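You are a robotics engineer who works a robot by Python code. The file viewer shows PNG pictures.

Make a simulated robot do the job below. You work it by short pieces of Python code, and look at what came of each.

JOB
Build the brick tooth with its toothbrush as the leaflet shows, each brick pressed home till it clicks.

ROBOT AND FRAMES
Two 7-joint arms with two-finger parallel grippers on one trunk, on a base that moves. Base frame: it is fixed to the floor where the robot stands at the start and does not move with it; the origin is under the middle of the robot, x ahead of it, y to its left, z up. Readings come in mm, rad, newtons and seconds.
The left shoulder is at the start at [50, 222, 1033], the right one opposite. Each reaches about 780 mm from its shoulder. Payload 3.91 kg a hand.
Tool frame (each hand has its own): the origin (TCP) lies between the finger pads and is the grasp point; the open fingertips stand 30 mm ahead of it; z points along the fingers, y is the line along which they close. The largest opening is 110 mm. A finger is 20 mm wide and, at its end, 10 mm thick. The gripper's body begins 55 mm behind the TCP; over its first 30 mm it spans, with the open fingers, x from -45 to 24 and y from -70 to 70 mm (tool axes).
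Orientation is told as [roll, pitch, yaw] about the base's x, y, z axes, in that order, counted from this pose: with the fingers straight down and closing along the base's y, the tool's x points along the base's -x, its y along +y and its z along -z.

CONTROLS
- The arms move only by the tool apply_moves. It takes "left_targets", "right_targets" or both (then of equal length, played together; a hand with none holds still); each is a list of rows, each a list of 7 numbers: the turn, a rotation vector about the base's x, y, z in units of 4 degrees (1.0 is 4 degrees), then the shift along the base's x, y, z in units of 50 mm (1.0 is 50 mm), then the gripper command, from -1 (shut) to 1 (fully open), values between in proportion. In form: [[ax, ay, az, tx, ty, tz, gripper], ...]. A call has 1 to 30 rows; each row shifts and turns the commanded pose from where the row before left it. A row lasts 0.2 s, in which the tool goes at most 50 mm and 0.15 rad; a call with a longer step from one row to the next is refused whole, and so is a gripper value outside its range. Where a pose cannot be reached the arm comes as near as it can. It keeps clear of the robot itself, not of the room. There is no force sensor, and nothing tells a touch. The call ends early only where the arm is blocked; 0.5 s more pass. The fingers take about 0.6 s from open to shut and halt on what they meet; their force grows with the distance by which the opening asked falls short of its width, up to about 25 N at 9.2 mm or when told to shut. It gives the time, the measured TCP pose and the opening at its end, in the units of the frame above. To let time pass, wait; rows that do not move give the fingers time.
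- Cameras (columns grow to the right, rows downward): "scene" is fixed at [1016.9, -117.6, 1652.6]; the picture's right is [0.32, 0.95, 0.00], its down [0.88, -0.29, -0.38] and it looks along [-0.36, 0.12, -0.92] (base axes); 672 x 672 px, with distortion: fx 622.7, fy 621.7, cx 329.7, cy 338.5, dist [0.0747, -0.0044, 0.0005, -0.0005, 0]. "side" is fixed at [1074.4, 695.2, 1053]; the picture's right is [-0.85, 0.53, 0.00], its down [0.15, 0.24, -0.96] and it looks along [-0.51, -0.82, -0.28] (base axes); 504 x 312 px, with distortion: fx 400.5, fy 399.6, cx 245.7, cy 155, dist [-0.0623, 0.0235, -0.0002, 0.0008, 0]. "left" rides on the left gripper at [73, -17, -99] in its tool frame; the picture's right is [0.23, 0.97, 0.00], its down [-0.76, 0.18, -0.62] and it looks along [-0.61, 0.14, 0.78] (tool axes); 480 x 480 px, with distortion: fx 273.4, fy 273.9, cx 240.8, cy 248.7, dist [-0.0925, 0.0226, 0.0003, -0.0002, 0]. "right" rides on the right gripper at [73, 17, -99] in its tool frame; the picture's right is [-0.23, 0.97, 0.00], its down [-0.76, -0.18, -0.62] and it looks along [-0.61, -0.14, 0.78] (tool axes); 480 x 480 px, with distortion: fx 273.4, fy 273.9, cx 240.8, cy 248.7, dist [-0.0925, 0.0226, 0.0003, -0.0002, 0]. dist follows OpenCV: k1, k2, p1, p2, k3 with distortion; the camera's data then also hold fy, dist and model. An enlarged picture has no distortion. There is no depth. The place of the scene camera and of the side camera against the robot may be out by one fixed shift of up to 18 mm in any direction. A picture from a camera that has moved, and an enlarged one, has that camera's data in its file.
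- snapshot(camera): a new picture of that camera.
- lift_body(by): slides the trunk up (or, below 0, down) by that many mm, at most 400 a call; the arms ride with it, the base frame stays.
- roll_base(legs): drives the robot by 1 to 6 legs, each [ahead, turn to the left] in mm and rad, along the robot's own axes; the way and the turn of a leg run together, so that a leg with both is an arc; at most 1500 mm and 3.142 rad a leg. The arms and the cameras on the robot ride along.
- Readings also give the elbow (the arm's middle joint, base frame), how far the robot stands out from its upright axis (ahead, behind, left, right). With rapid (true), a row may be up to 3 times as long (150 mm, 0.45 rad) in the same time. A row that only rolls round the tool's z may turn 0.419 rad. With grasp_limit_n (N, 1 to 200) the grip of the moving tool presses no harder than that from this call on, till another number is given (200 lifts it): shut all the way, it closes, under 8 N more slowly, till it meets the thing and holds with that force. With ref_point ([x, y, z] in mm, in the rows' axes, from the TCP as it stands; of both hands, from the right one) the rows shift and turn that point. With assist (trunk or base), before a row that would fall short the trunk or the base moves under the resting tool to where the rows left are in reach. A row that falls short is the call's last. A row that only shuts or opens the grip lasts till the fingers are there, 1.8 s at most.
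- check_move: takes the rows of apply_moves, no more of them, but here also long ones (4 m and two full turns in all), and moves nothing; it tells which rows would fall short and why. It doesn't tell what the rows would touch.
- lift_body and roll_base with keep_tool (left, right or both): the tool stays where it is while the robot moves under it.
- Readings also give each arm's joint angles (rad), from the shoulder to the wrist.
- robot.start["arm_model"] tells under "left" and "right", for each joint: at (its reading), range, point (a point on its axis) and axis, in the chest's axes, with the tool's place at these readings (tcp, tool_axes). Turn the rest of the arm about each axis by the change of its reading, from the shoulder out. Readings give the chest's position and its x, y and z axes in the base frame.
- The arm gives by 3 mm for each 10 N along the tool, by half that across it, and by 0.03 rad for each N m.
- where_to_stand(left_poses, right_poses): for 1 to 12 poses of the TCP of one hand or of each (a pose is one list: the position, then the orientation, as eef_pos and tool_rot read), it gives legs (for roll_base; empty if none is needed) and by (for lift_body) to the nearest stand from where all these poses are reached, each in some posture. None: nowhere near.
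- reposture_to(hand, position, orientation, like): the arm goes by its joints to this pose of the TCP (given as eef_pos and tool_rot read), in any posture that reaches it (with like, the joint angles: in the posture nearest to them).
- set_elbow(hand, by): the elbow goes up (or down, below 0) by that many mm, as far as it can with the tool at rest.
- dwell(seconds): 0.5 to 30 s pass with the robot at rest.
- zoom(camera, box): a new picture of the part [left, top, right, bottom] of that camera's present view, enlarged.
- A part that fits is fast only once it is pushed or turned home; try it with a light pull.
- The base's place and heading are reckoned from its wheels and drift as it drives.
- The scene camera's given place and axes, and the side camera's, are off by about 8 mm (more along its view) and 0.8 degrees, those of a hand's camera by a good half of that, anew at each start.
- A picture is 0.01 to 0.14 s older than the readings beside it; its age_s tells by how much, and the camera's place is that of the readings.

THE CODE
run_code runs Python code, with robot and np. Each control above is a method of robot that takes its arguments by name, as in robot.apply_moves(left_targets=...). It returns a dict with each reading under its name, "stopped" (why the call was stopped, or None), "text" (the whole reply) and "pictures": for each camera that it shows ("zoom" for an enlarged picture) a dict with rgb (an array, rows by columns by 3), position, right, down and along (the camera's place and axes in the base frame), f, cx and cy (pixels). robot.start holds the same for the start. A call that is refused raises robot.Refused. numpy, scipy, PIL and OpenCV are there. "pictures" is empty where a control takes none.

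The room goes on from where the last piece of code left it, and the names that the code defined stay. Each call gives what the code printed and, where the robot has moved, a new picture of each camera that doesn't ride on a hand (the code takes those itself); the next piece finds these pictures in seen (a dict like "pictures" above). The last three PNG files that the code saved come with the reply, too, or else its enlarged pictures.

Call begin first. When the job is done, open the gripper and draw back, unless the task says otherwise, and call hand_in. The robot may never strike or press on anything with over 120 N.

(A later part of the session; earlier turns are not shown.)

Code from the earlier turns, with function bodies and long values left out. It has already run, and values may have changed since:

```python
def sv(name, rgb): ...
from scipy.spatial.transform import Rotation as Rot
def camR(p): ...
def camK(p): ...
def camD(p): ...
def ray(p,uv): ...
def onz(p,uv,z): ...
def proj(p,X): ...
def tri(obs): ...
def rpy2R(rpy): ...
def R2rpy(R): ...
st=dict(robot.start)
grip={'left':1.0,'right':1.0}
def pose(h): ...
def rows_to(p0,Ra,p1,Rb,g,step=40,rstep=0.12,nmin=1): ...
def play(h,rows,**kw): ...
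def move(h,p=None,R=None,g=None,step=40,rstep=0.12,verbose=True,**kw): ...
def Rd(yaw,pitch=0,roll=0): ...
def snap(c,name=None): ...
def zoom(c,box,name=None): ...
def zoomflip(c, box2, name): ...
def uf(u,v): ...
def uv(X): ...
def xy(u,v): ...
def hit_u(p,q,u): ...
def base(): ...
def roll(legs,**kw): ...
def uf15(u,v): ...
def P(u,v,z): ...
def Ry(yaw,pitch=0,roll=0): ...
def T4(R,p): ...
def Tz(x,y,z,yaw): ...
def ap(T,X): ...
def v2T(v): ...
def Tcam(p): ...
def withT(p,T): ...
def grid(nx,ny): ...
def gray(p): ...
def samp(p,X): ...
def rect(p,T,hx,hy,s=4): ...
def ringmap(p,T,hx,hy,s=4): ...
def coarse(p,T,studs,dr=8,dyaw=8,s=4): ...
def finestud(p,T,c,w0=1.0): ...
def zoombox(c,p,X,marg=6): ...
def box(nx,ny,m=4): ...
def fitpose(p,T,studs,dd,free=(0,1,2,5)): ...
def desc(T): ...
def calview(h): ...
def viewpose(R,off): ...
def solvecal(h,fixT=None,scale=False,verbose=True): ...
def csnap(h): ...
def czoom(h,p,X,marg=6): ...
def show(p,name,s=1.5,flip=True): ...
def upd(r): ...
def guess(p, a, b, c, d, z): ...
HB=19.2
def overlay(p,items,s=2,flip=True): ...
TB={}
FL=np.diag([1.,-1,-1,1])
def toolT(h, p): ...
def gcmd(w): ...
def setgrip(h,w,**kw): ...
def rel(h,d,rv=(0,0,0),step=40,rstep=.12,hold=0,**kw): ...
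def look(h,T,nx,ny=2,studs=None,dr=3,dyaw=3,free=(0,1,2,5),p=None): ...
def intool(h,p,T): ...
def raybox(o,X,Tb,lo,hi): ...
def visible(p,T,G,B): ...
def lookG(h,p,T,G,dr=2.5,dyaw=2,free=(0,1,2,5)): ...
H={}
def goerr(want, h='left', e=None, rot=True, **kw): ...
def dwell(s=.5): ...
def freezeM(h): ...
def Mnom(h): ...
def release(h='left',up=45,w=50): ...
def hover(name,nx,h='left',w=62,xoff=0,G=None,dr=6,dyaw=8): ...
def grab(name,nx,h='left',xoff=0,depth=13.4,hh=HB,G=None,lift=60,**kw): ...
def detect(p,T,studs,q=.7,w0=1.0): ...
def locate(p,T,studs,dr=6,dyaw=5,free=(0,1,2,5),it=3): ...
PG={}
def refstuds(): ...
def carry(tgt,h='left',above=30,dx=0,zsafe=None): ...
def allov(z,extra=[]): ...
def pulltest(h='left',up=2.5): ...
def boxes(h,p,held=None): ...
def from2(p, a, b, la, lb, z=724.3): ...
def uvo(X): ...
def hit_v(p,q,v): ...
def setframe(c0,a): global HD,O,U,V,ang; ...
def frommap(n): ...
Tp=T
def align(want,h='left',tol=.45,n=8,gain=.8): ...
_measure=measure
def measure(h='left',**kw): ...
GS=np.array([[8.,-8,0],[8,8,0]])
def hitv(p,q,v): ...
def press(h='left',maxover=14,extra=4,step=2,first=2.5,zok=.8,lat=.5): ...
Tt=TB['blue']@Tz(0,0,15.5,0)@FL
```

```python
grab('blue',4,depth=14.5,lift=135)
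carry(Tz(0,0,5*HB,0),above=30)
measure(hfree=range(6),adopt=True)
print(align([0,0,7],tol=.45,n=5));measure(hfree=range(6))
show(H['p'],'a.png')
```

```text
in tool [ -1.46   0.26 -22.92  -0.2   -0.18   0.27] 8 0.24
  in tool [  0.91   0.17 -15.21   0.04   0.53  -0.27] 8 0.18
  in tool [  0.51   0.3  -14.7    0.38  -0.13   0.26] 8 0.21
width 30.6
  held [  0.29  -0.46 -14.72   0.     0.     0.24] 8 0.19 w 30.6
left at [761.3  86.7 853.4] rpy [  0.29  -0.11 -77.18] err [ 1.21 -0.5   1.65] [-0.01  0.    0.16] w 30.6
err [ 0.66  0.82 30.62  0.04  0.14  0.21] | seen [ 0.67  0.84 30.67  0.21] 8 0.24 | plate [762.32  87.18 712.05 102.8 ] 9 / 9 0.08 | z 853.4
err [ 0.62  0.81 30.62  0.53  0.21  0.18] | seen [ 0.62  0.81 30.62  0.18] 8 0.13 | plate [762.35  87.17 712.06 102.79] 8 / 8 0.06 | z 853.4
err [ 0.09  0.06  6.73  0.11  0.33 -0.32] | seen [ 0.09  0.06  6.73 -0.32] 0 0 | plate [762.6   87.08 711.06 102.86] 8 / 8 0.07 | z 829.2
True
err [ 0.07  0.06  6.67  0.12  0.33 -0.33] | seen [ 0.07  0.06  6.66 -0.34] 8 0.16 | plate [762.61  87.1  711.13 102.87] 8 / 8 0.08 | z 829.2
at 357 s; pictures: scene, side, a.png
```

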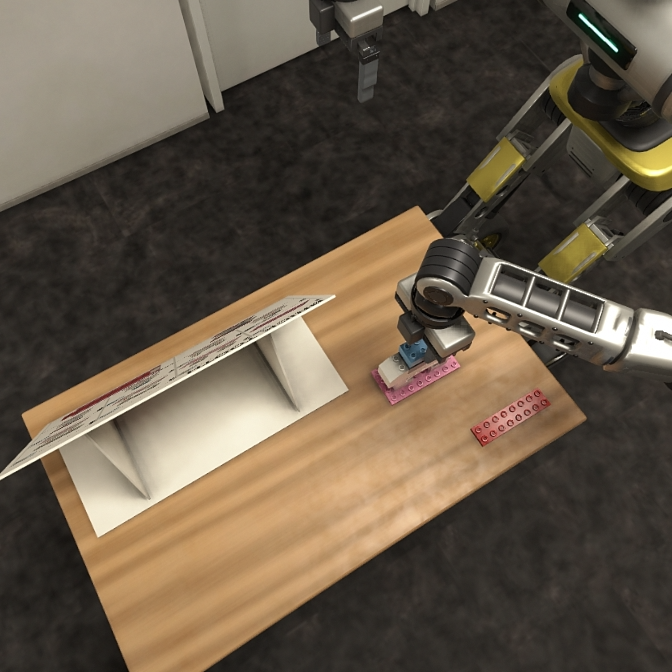

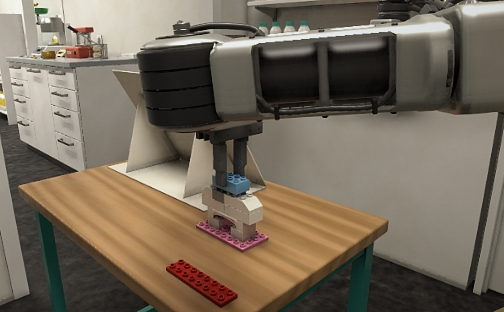

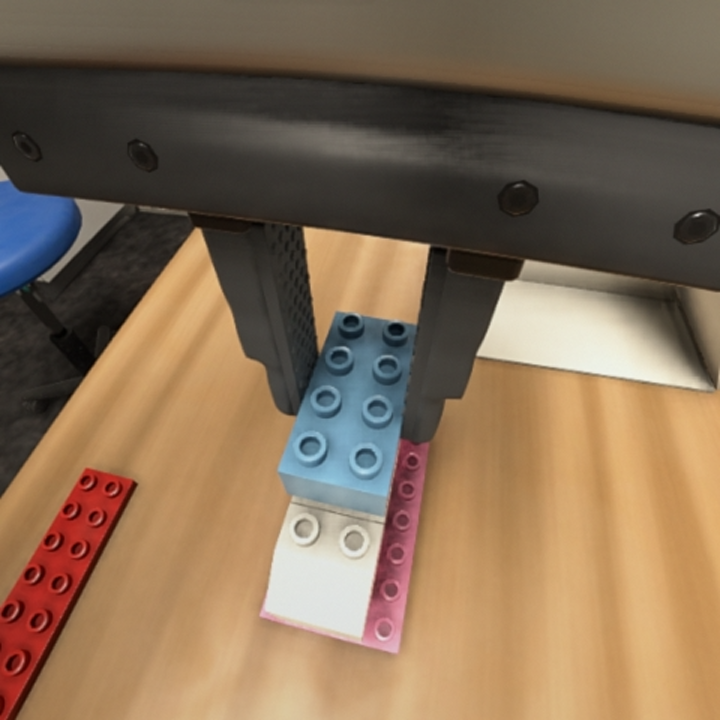

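```python
if press(first=H['e'][2,3]-3.8,maxover=15,lat=.45,zok=.6,extra=3): print(pulltest())
measure(hfree=range(6));print(desc(H['e2']))
sv('b.png',overlay(H['zb'],[(Tp@H['tgt'],4,2,HB,(255,0,0))]))
```

```text
err [ 0.1   0.13  5.13  0.09  0.3  -0.35] | seen [ 0.11  0.14  5.16 -0.36] 8 0.16 | plate [762.18  87.06 711.93 102.81] 8 / 8 0.11 | z 826.7
err [ 0.59  0.93  3.95  0.04  0.39 -0.32] | seen [ 0.59  0.93  3.97 -0.33] 8 0.16 | plate [762.91  87.45 711.16 102.84] 8 / 8 0.08 | z 827.4
err [ 0.33  0.69  4.06  0.08  0.36 -0.4 ] | seen [ 0.34  0.7   4.09 -0.4 ] 8 0.16 | plate [762.61  87.42 711.55 102.84] 8 / 8 0.1 | z 827.4
err [-0.09  0.03  3.32  0.1   0.3   0.04] | seen [-0.07  0.04  3.37  0.03] 8 0.16 | plate [762.12  86.69 711.   102.53] 8 / 8 0.09 | z 825.3
err [-0.07  0.06  3.14  0.1   0.39  0.03] | seen [-0.06  0.06  3.17  0.  ] 8 0.16 | plate [762.13  86.68 710.98 102.57] 8 / 8 0.09 | z 825.2
err [-0.05  0.04  2.98  0.1   0.44  0.07] | seen [-0.03  0.05  3.02  0.05] 8 0.16 | plate [762.32  86.31 710.62 102.37] 8 / 8 0.09 | z 824.9
err [-0.08  0.08  2.85  0.03  0.39  0.07] | seen [-0.06  0.08  2.89  0.06] 8 0.15 | plate [762.27  86.11 710.67 102.38] 8 / 8 0.09 | z 824.8
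err [-0.11  0.06  2.51  0.03  0.41  0.09] | seen [-0.1   0.06  2.53  0.06] 8 0.16 | plate [763.19  87.33 711.84 102.4 ] 8 / 8 0.07 | z 825.9
err [-0.12  0.1   2.33  0.01  0.46  0.03] | seen [-0.11  0.09  2.34  0.01] 8 0.17 | plate [763.16  87.33 711.77 102.45] 8 / 8 0.07 | z 825.7
err [-0.06  0.07 -0.33  0.04  0.53  0.05] | seen [-0.1   0.07 -0.35  0.02] 8 0.14 | plate [762.91  85.81 711.84 102.5 ] 8 / 8 0.09 | z 821.4
err [-0.07  0.1  -0.31  0.02  0.56  0.02] | seen [-0.11  0.1  -0.32 -0.02] 8 0.14 | plate [762.97  85.72 711.72 102.53] 8 / 8 0.1 | z 821.4
home True over 12.894546548825087
err [-0.11  0.13 -0.31 -0.05  0.47  0.04] | seen [-0.15  0.13 -0.32 -0.  ] 8 0.14 | plate [762.91  86.65 710.96 102.42] 7 / 7 0.11 | z 821.5
err [-0.09  0.16 -0.21 -0.06  0.49  0.01] | seen [-0.13  0.15 -0.23 -0.04] 8 0.15 | plate [762.81  87.5  713.9  102.51] 8 / 8 0.11 | z 823.4
pull: plate rose 2.940932031710645 gap -0.22627936631329248
err [-0.12  0.16 -0.25 -0.07  0.47  0.02] | seen [-0.15  0.16 -0.25 -0.03] 8 0.13 | plate [762.86  87.63 711.68 102.5 ] 8 / 8 0.05 | z 823.0
True
err [-0.11  0.15 -0.29 -0.07  0.47  0.01] | seen [-0.12  0.16 -0.24 -0.03] 8 0.14 | plate [762.86  87.62 711.73 102.5 ] 8 / 8 0.09 | z 823.0
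[-0.12  0.16 -0.24 -0.08  0.4  -0.03]
at 366 s; pictures: scene, side, b.png
```

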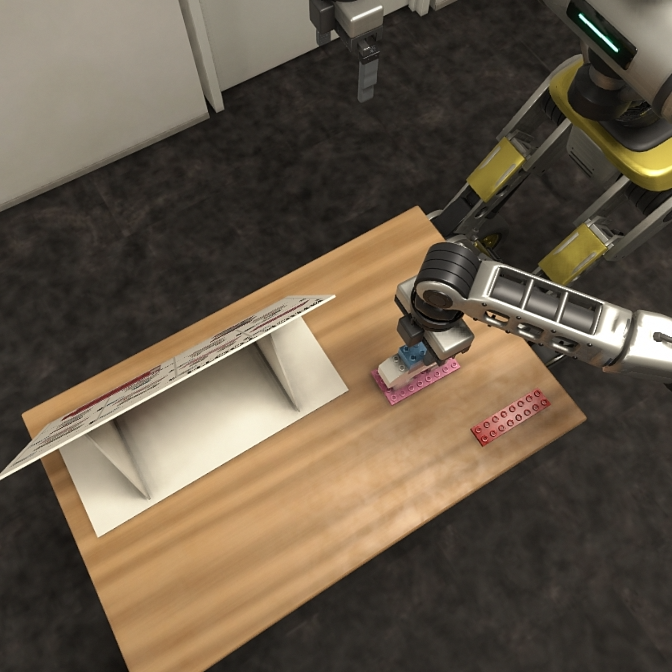

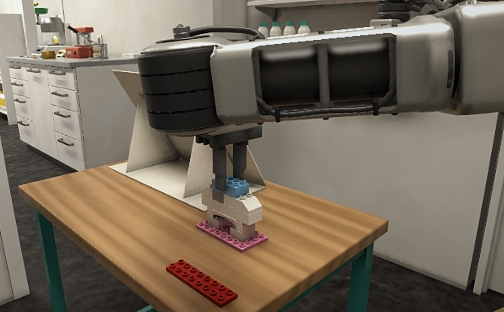

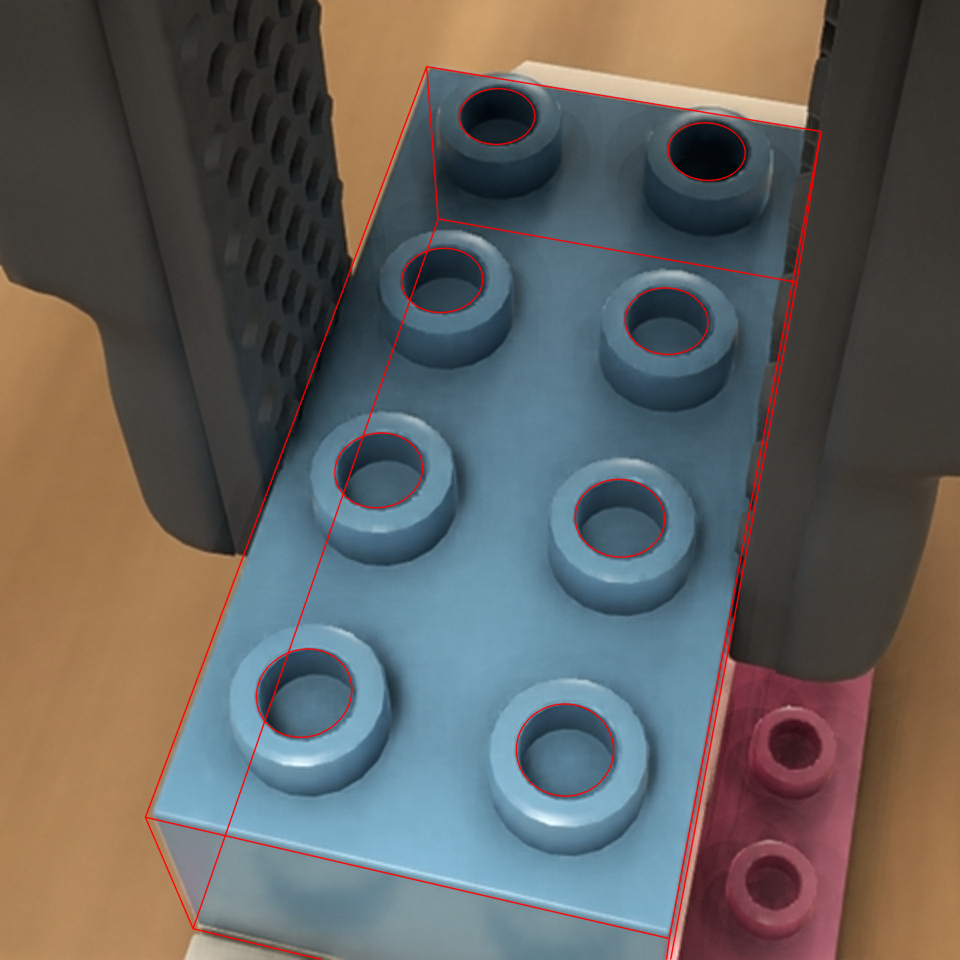

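```python
release(up=40,w=70)
tl=[]
for d in([0,0,5],[3,-10,0],[-3,20,-3],[2,-10,5]):
    rel('left',d,hold=1);p=csnap('left');G=visible(p,Tp,refstuds(),boxes('left',p))
    T,z,dd,rms=lookG('left',p,Tp,G,3.5,2,range(6));print(desc(T),len(dd),len(G),round(rms,2))
    if rms<.4 and len(dd)>8: tl.append(T)
Tp=T4(Rot.from_matrix([t[:3,:3] for t in tl]).mean().as_matrix(),np.mean([t[:3,3] for t in tl],0));Tp_avg=Tp.copy();print(desc(Tp))
grip['left']=gcmd(54)
move('left',P(384,116,880),Ry(90))
hover('red',8,xoff=-16,w=54)
grab('red',8,xoff=-16,depth=20.7,hh=6.4,lift=30)
T,dd,rms=locate(H['zb'],H['Tb2'],visible(H['p'],H['Tb2'],H['G'],boxes('left',H['p'])[:5]),0,free=range(6));print(desc(intool('left',H['p'],T)),len(dd),rms)
show(H['p'],'a.png')
```

```text
width 69.6
[762.74  87.81 711.35  -0.19  -0.05 102.38] 18 18 0.14
[762.33  86.69 711.86  -0.22   0.03 102.46] 18 18 0.16
[762.71  87.4  710.8   -0.26  -0.06 102.44] 18 18 0.15
[763.71  88.11 711.78  -0.28  -0.09 102.47] 18 18 0.14
[762.87  87.5  711.45  -0.24  -0.04 102.44]
left at [876.7 184.5 875.8] rpy [ -0.4   -0.29 -76.03] err [-3.75  0.46 -4.2 ] [-0.38  0.32 -0.15] w 53.5
left at [880.9 185.6 772.9] rpy [ -0.06   0.23 -76.03] err [0.76 1.25 1.93] [ 0.21  0.11 -0.1 ] w 53.5
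red [876.01 199.43 712.25   0.     0.   104.  ] 16 / 16 0.16 in tool [ 15.22  -0.76 -61.15   0.02   0.1   -0.03]
  in tool [ 17.37   0.82 -29.11  -0.08   0.19  -0.01] 16 0.15
  in tool [ 16.58  -0.57 -21.17   0.38  -0.08  -0.51] 16 0.14
width 30.9
  held [ 16.55  -0.52 -20.96  -0.     0.    -0.58] 16 0.14 w 30.9
[ 16.54  -0.54 -21.06   0.4    0.2   -0.61] 16 0.08404369176929602
at 376 s; pictures: scene, side, a.png
```

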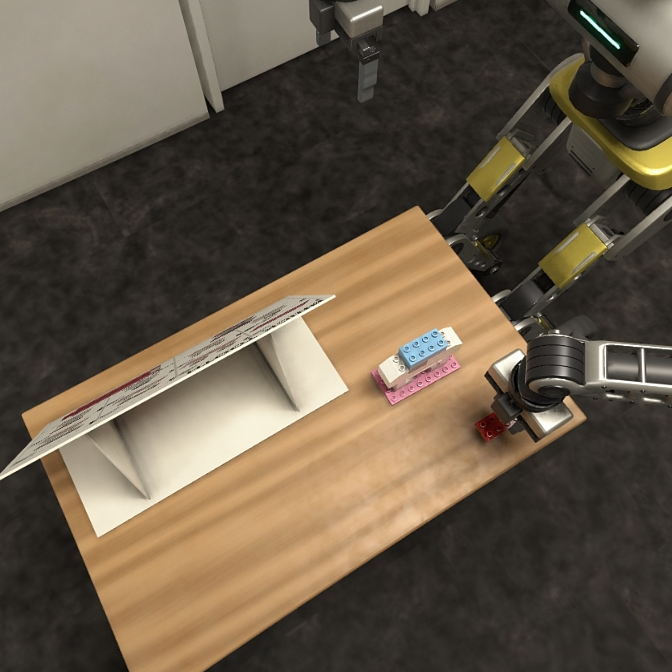

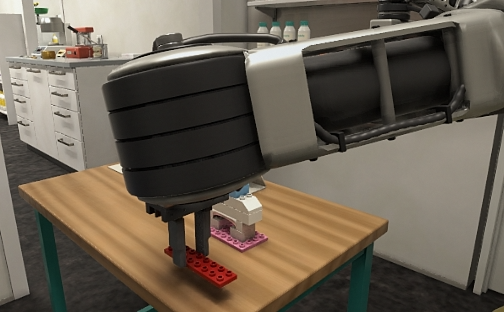

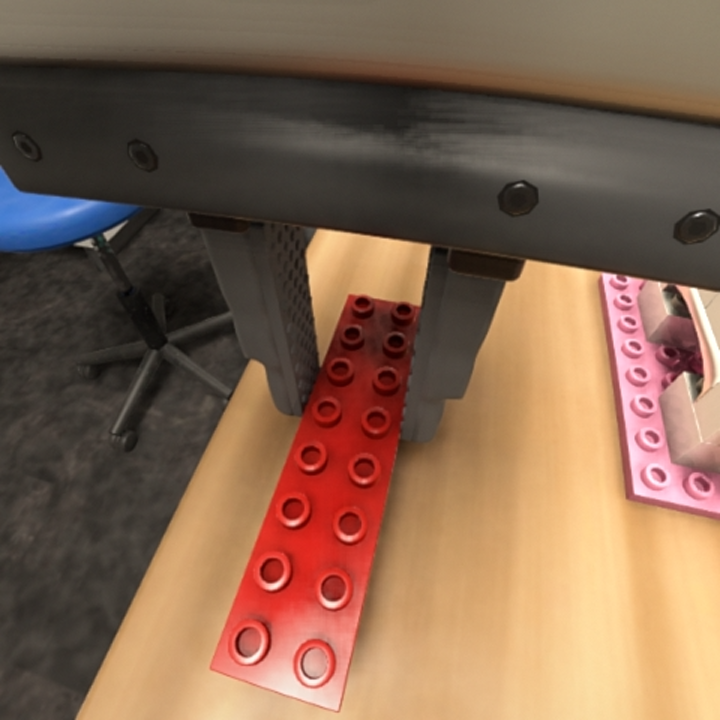

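```python
H['Th']=np.linalg.inv(H['Tt'])@T
def measure(h='left',**kw):
    kw.setdefault('pfree',(0,1,2,4,5)); return _measure(h,**kw)
carry(Tz(16,0,5*HB+6.4,0),above=25,zsafe=885)
print(H['Gp'])
measure(hfree=range(6),adopt=True)
print(align([0,0,7],tol=.45,n=5));measure(hfree=range(6))
show(H['p'],'a.png');z=zoom('side',[175,150,295,260],'b.png')
```

```text
left at [762.5  85.5 860.1] rpy [  0.52   0.17 -77.35] err [ 0.57 -1.05  0.26] [-0.09  0.11 -0.4 ] w 30.9
err [-0.89 -0.13 25.02  0.18 -0.21 -0.44] | seen [-0.93 -0.11 25.02 -0.42] 16 0.11 | plate [762.26  86.04 709.66 102.44] 7 / 7 0.08 | z 860.1
[[-40.  24.   0.]
 [-24.  24.   0.]
 [ -8.  24.   0.]
 [  8.  24.   0.]
 [ 24.  24.   0.]
 [ 40.  24.   0.]
 [ 56.  24.   0.]]
err [-0.7  -0.12 24.92  0.09 -0.13 -0.42] | seen [-0.7  -0.12 24.92 -0.42] 16 0.11 | plate [762.25  86.04 709.74 102.45] 7 / 7 0.09 | z 860.1
err [ 0.82 -0.19  7.56 -0.22  0.1  -0.06] | seen [ 0.82 -0.19  7.56 -0.06] 0 0 | plate [763.06  87.25 711.59 102.43] 6 / 6 0.08 | z 842.6
err [-0.47  0.46  7.97 -0.32 -0.15 -0.02] | seen [-0.47  0.46  7.97 -0.02] 0 0 | plate [762.72  86.08 711.21 102.47] 6 / 6 0.06 | z 842.8
err [ 0.71 -0.09  6.59 -0.19  0.06 -0.06] | seen [ 0.71 -0.09  6.59 -0.06] 0 0 | plate [762.88  86.33 711.36 102.5 ] 6 / 6 0.05 | z 840.7
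err [-0.17  0.25  6.56 -0.23 -0.   -0.02] | seen [-0.17  0.25  6.56 -0.02] 0 0 | plate [763.    86.52 712.13 102.43] 6 / 6 0.07 | z 841.8
True
err [ 0.24  0.25  6.35 -0.23  0.23 -0.02] | seen [ 0.24  0.26  6.35 -0.  ] 16 0.1 | plate [762.99  86.56 712.27 102.44] 6 / 6 0.08 | z 841.8
at 383 s; pictures: scene, side, a.png, b.png
```

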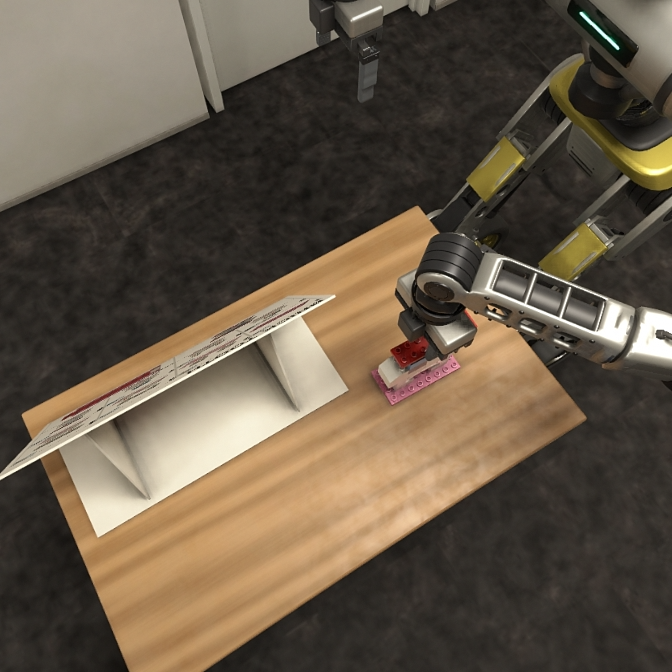

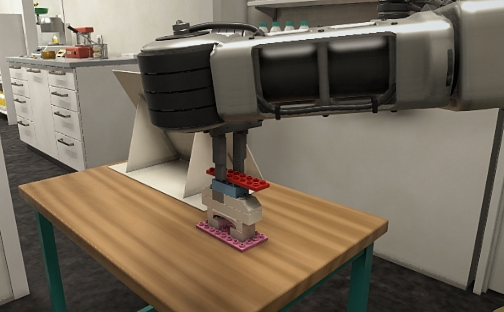

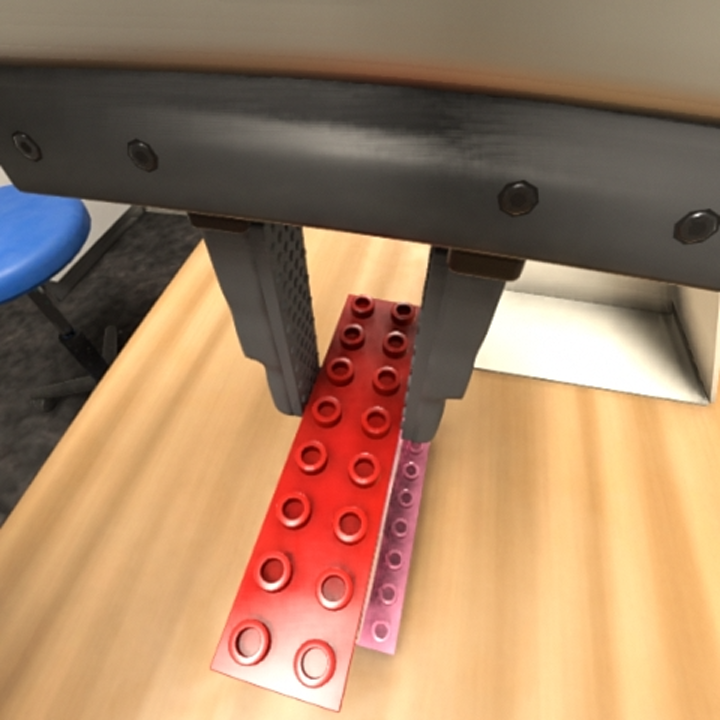

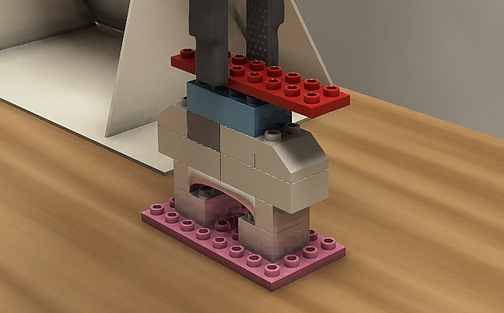

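```python
Tp=T4(Tp_avg[:3,:3],Tp[:3,3])
def measure(h='left',**kw):
    kw.setdefault('pfree',(0,1,2,5)); return _measure(h,**kw)
measure()
ok=press(first=H['e'][2,3]-3.8,maxover=15,lat=.5,zok=.6,extra=3)
measure(hfree=range(6));print(desc(H['e2']),desc(intool('left',H['p'],H['Tb2'])))
z=zoom('side',[195,155,280,225],'b.png')
```

```text
err [ 0.11  0.25  6.4  -0.23  0.16 -0.02] | seen [ 0.11  0.26  6.4  -0.  ] 16 0.11 | plate [762.99  86.56 712.24 102.44] 6 / 6 0.09 | z 841.8
err [ 0.05  0.46  4.57 -0.28  0.21 -0.06] | seen [ 0.04  0.47  4.58 -0.04] 16 0.11 | plate [763.84  86.46 711.34 102.42] 6 / 6 0.1 | z 838.2
err [-0.08 -0.02  3.27 -0.17  0.2   0.01] | seen [-0.08 -0.    3.26  0.04] 16 0.11 | plate [762.28  86.37 711.   102.42] 6 / 6 0.07 | z 838.7
err [-0.03  0.18  3.03 -0.25  0.4  -0.  ] | seen [-0.03  0.2   3.03  0.03] 16 0.11 | plate [762.54  87.61 712.55 102.45] 6 / 6 0.08 | z 838.5
err [-0.08  0.25  3.06 -0.28  0.3  -0.02] | seen [-0.08  0.27  3.05  0.01] 16 0.12 | plate [762.65  87.59 712.44 102.48] 6 / 6 0.07 | z 838.4
err [-0.13  0.29  2.67 -0.3   0.36 -0.01] | seen [-0.14  0.3   2.67  0.02] 16 0.11 | plate [762.54  87.64 712.5  102.48] 6 / 6 0.07 | z 838.2
err [-0.13  0.31  2.6  -0.32  0.38 -0.02] | seen [-0.13  0.32  2.6   0.01] 16 0.11 | plate [762.6   87.62 712.49 102.48] 6 / 6 0.06 | z 836.3
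err [-0.11 -0.04  0.16 -0.1   0.52 -0.05] | seen [-0.11 -0.02  0.17 -0.01] 16 0.11 | plate [761.88  87.82 710.79 102.5 ] 6 / 6 0.07 | z 835.8
err [-0.16  0.   -0.4  -0.15  0.41 -0.01] | seen [-0.18  0.01 -0.4   0.03] 15 0.12 | plate [761.85  87.73 710.86 102.47] 6 / 6 0.08 | z 835.3
home True over 10.801926274789889
err [-0.16  0.01 -0.37 -0.15  0.41 -0.  ] | seen [-0.17  0.02 -0.33  0.06] 15 0.12 | plate [761.85  87.73 710.84 102.46] 6 / 6 0.09 | z 835.3
[-0.17  0.02 -0.33 -0.18  0.31  0.06] [ 16.5   -0.5  -21.01   0.27   0.07  -0.53]
at 387 s; pictures: scene, side, b.png
```

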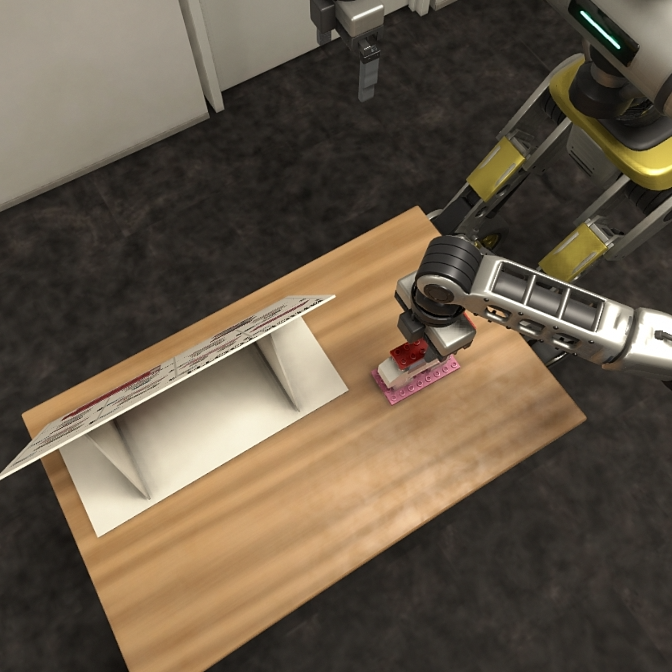

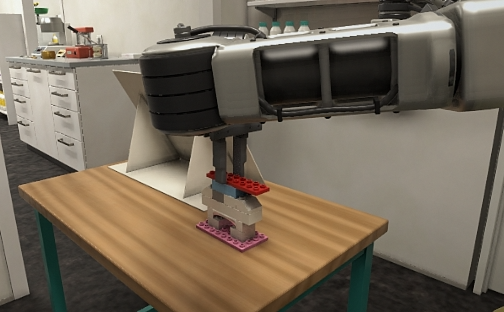

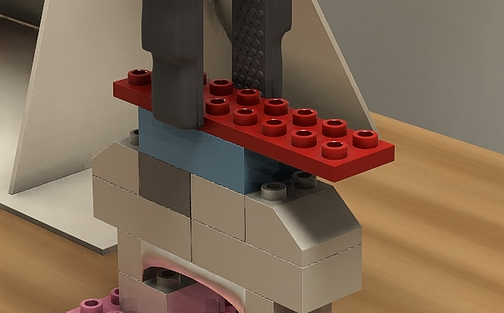

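```python
print(pulltest())
release(up=70,w=60)
grip['left']=1.0
move('left',P(200,140,920),Ry(130))
move('left',P(150,170,900),Ry(180,-15))
move('left',P(160,180,830),Ry(180,-25))
p=csnap('left');show(p,'a.png')
z=czoom('left',p,ap(Tp,[[x,y,zz] for x in(-66,82) for y in(-32,32) for zz in(-12,105)]),3);show(z,'b.png',2)
zoom('side',[175,160,295,260],'c.png')
```

```text
err [-0.3   0.01 -0.29 -0.15  0.33 -0.02] | seen [-0.31  0.03 -0.28  0.03] 15 0.13 | plate [763.18  88.23 711.47 102.46] 6 / 6 0.07 | z 833.9
err [-0.72  0.18  0.06 -0.26  0.07 -0.04] | seen [-0.73  0.2   0.07  0.01] 16 0.12 | plate [762.34  88.5  714.11 102.55] 6 / 6 0.11 | z 838.1
pull: plate rose 2.6325323016347966 gap 0.07335706801541164
err [-0.38  0.05 -0.25 -0.18  0.28 -0.04] | seen [-0.4   0.06 -0.24  0.01] 16 0.13 | plate [763.84  86.13 712.2  102.5 ] 6 / 6 0.04 | z 835.3
True
width 59.8
left at [708.6 114.6 920.2] rpy [ -0.06   0.   -35.64] err [ 0.74 -1.3   0.2 ] [-0.05  0.03  0.25] w 109.7
left at [666.6  74.2 900.5] rpy [ -0.06 -15.18  14.15] err [-0.08 -0.42  0.5 ] [-0.01 -0.19  0.02] w 109.7
left at [679.8  67.1 830.2] rpy [  0.   -24.92  13.87] err [ 0.98 -0.26  0.2 ] [-0.02  0.07 -0.25] w 109.7
at 396 s; pictures: scene, side, a.png, b.png, c.png
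```

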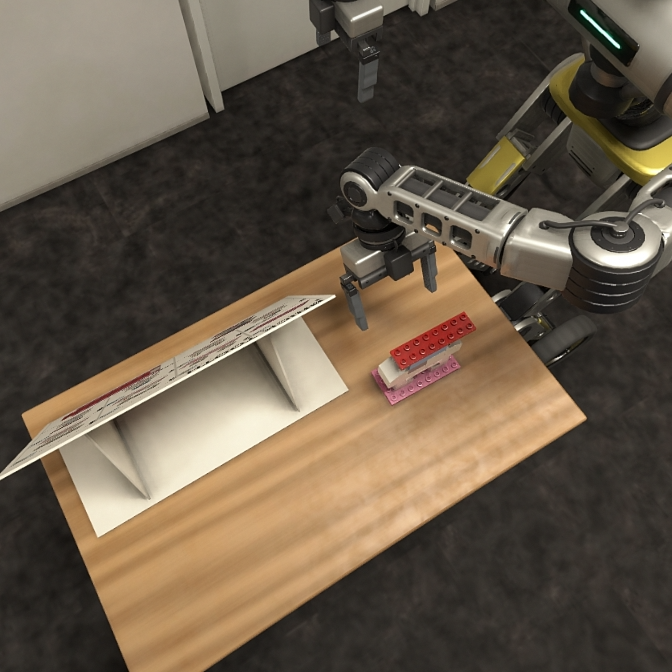

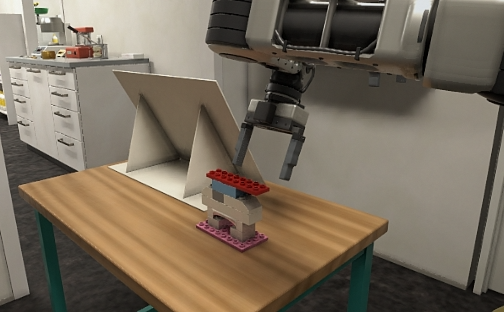

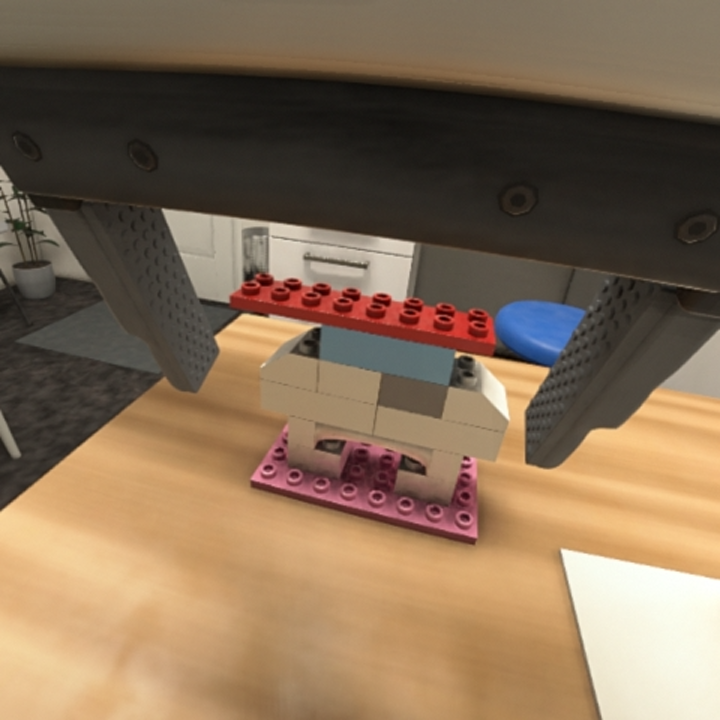

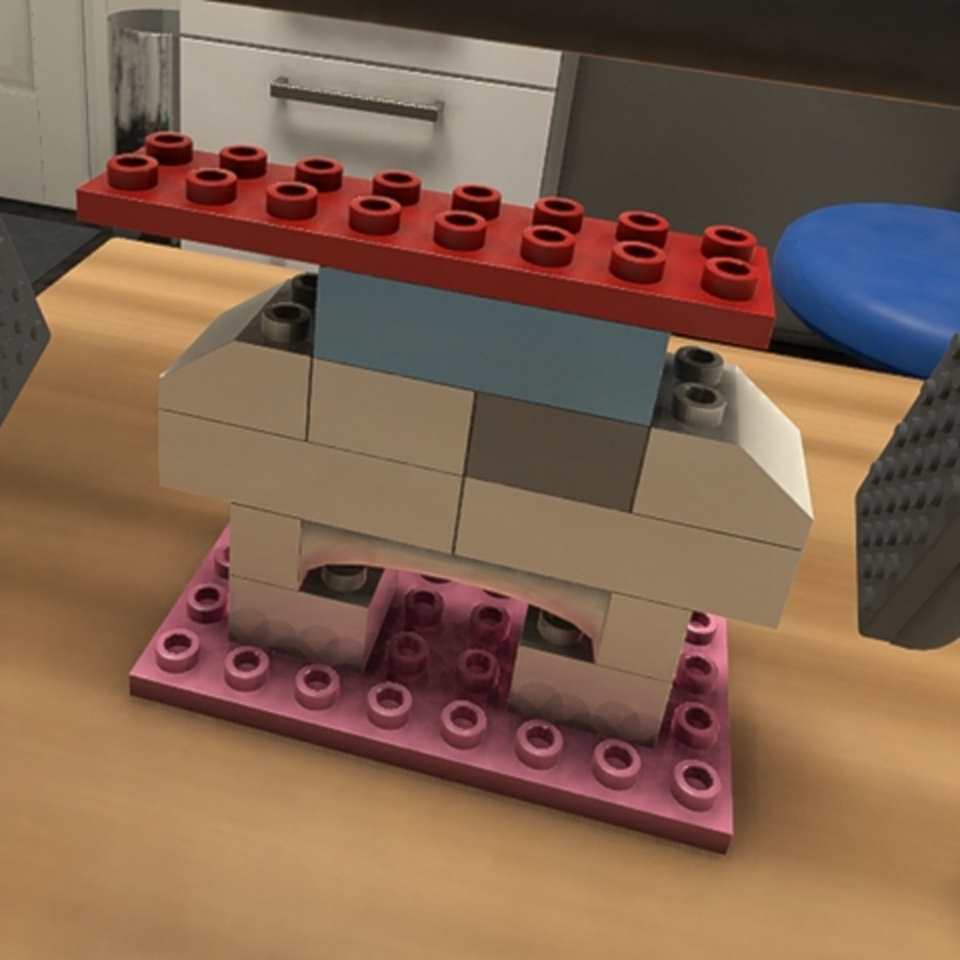

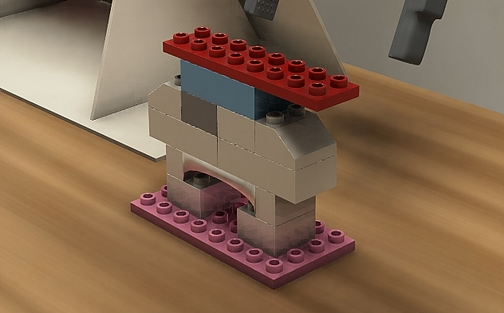

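```python
move('left',P(160,120,930),Ry(170,-10))
move('left',P(240,40,1000),Ry(100))
dwell(2)
zoom('side',[175,160,295,260],'a.png');zoom('scene',[350,280,500,430],'b.png')
print(st['left_width'],st['right_width'])
```

```text
left at [663.2 127.1 929.9] rpy [ -0.11 -10.14   4.13] err [-0.99  1.56 -0.1 ] [-0.1  -0.15 -0.01] w 109.7
left at [ 723.3  223.6 1000.8] rpy [ -0.06  -0.11 -65.95] err [1.04 0.96 0.8 ] [-0.13  0.01 -0.06] w 109.7
109.7 109.9
at 402 s; pictures: scene, side, a.png, b.png
```

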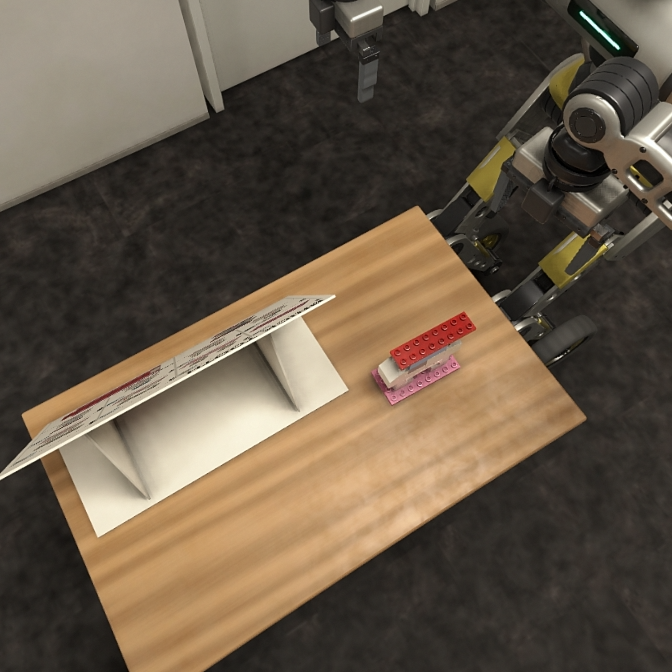

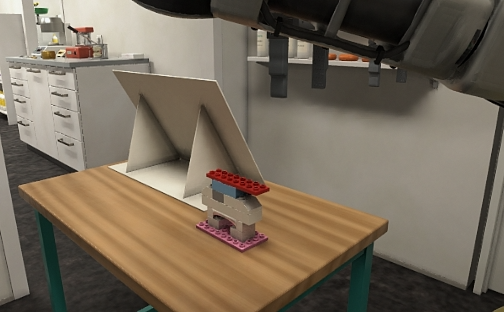

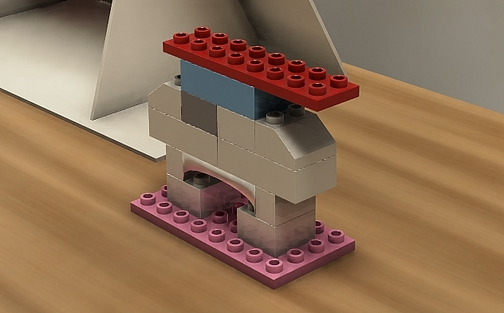

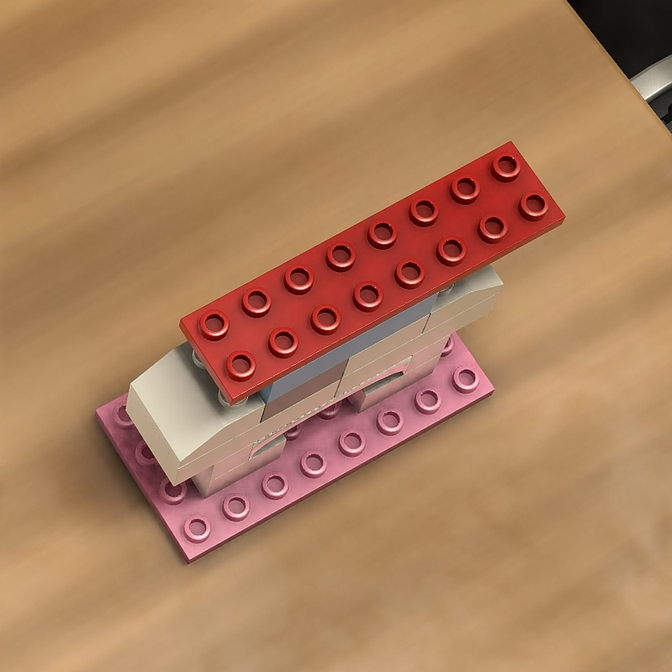

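Request:
hand_in()

```text
Handed in.
```

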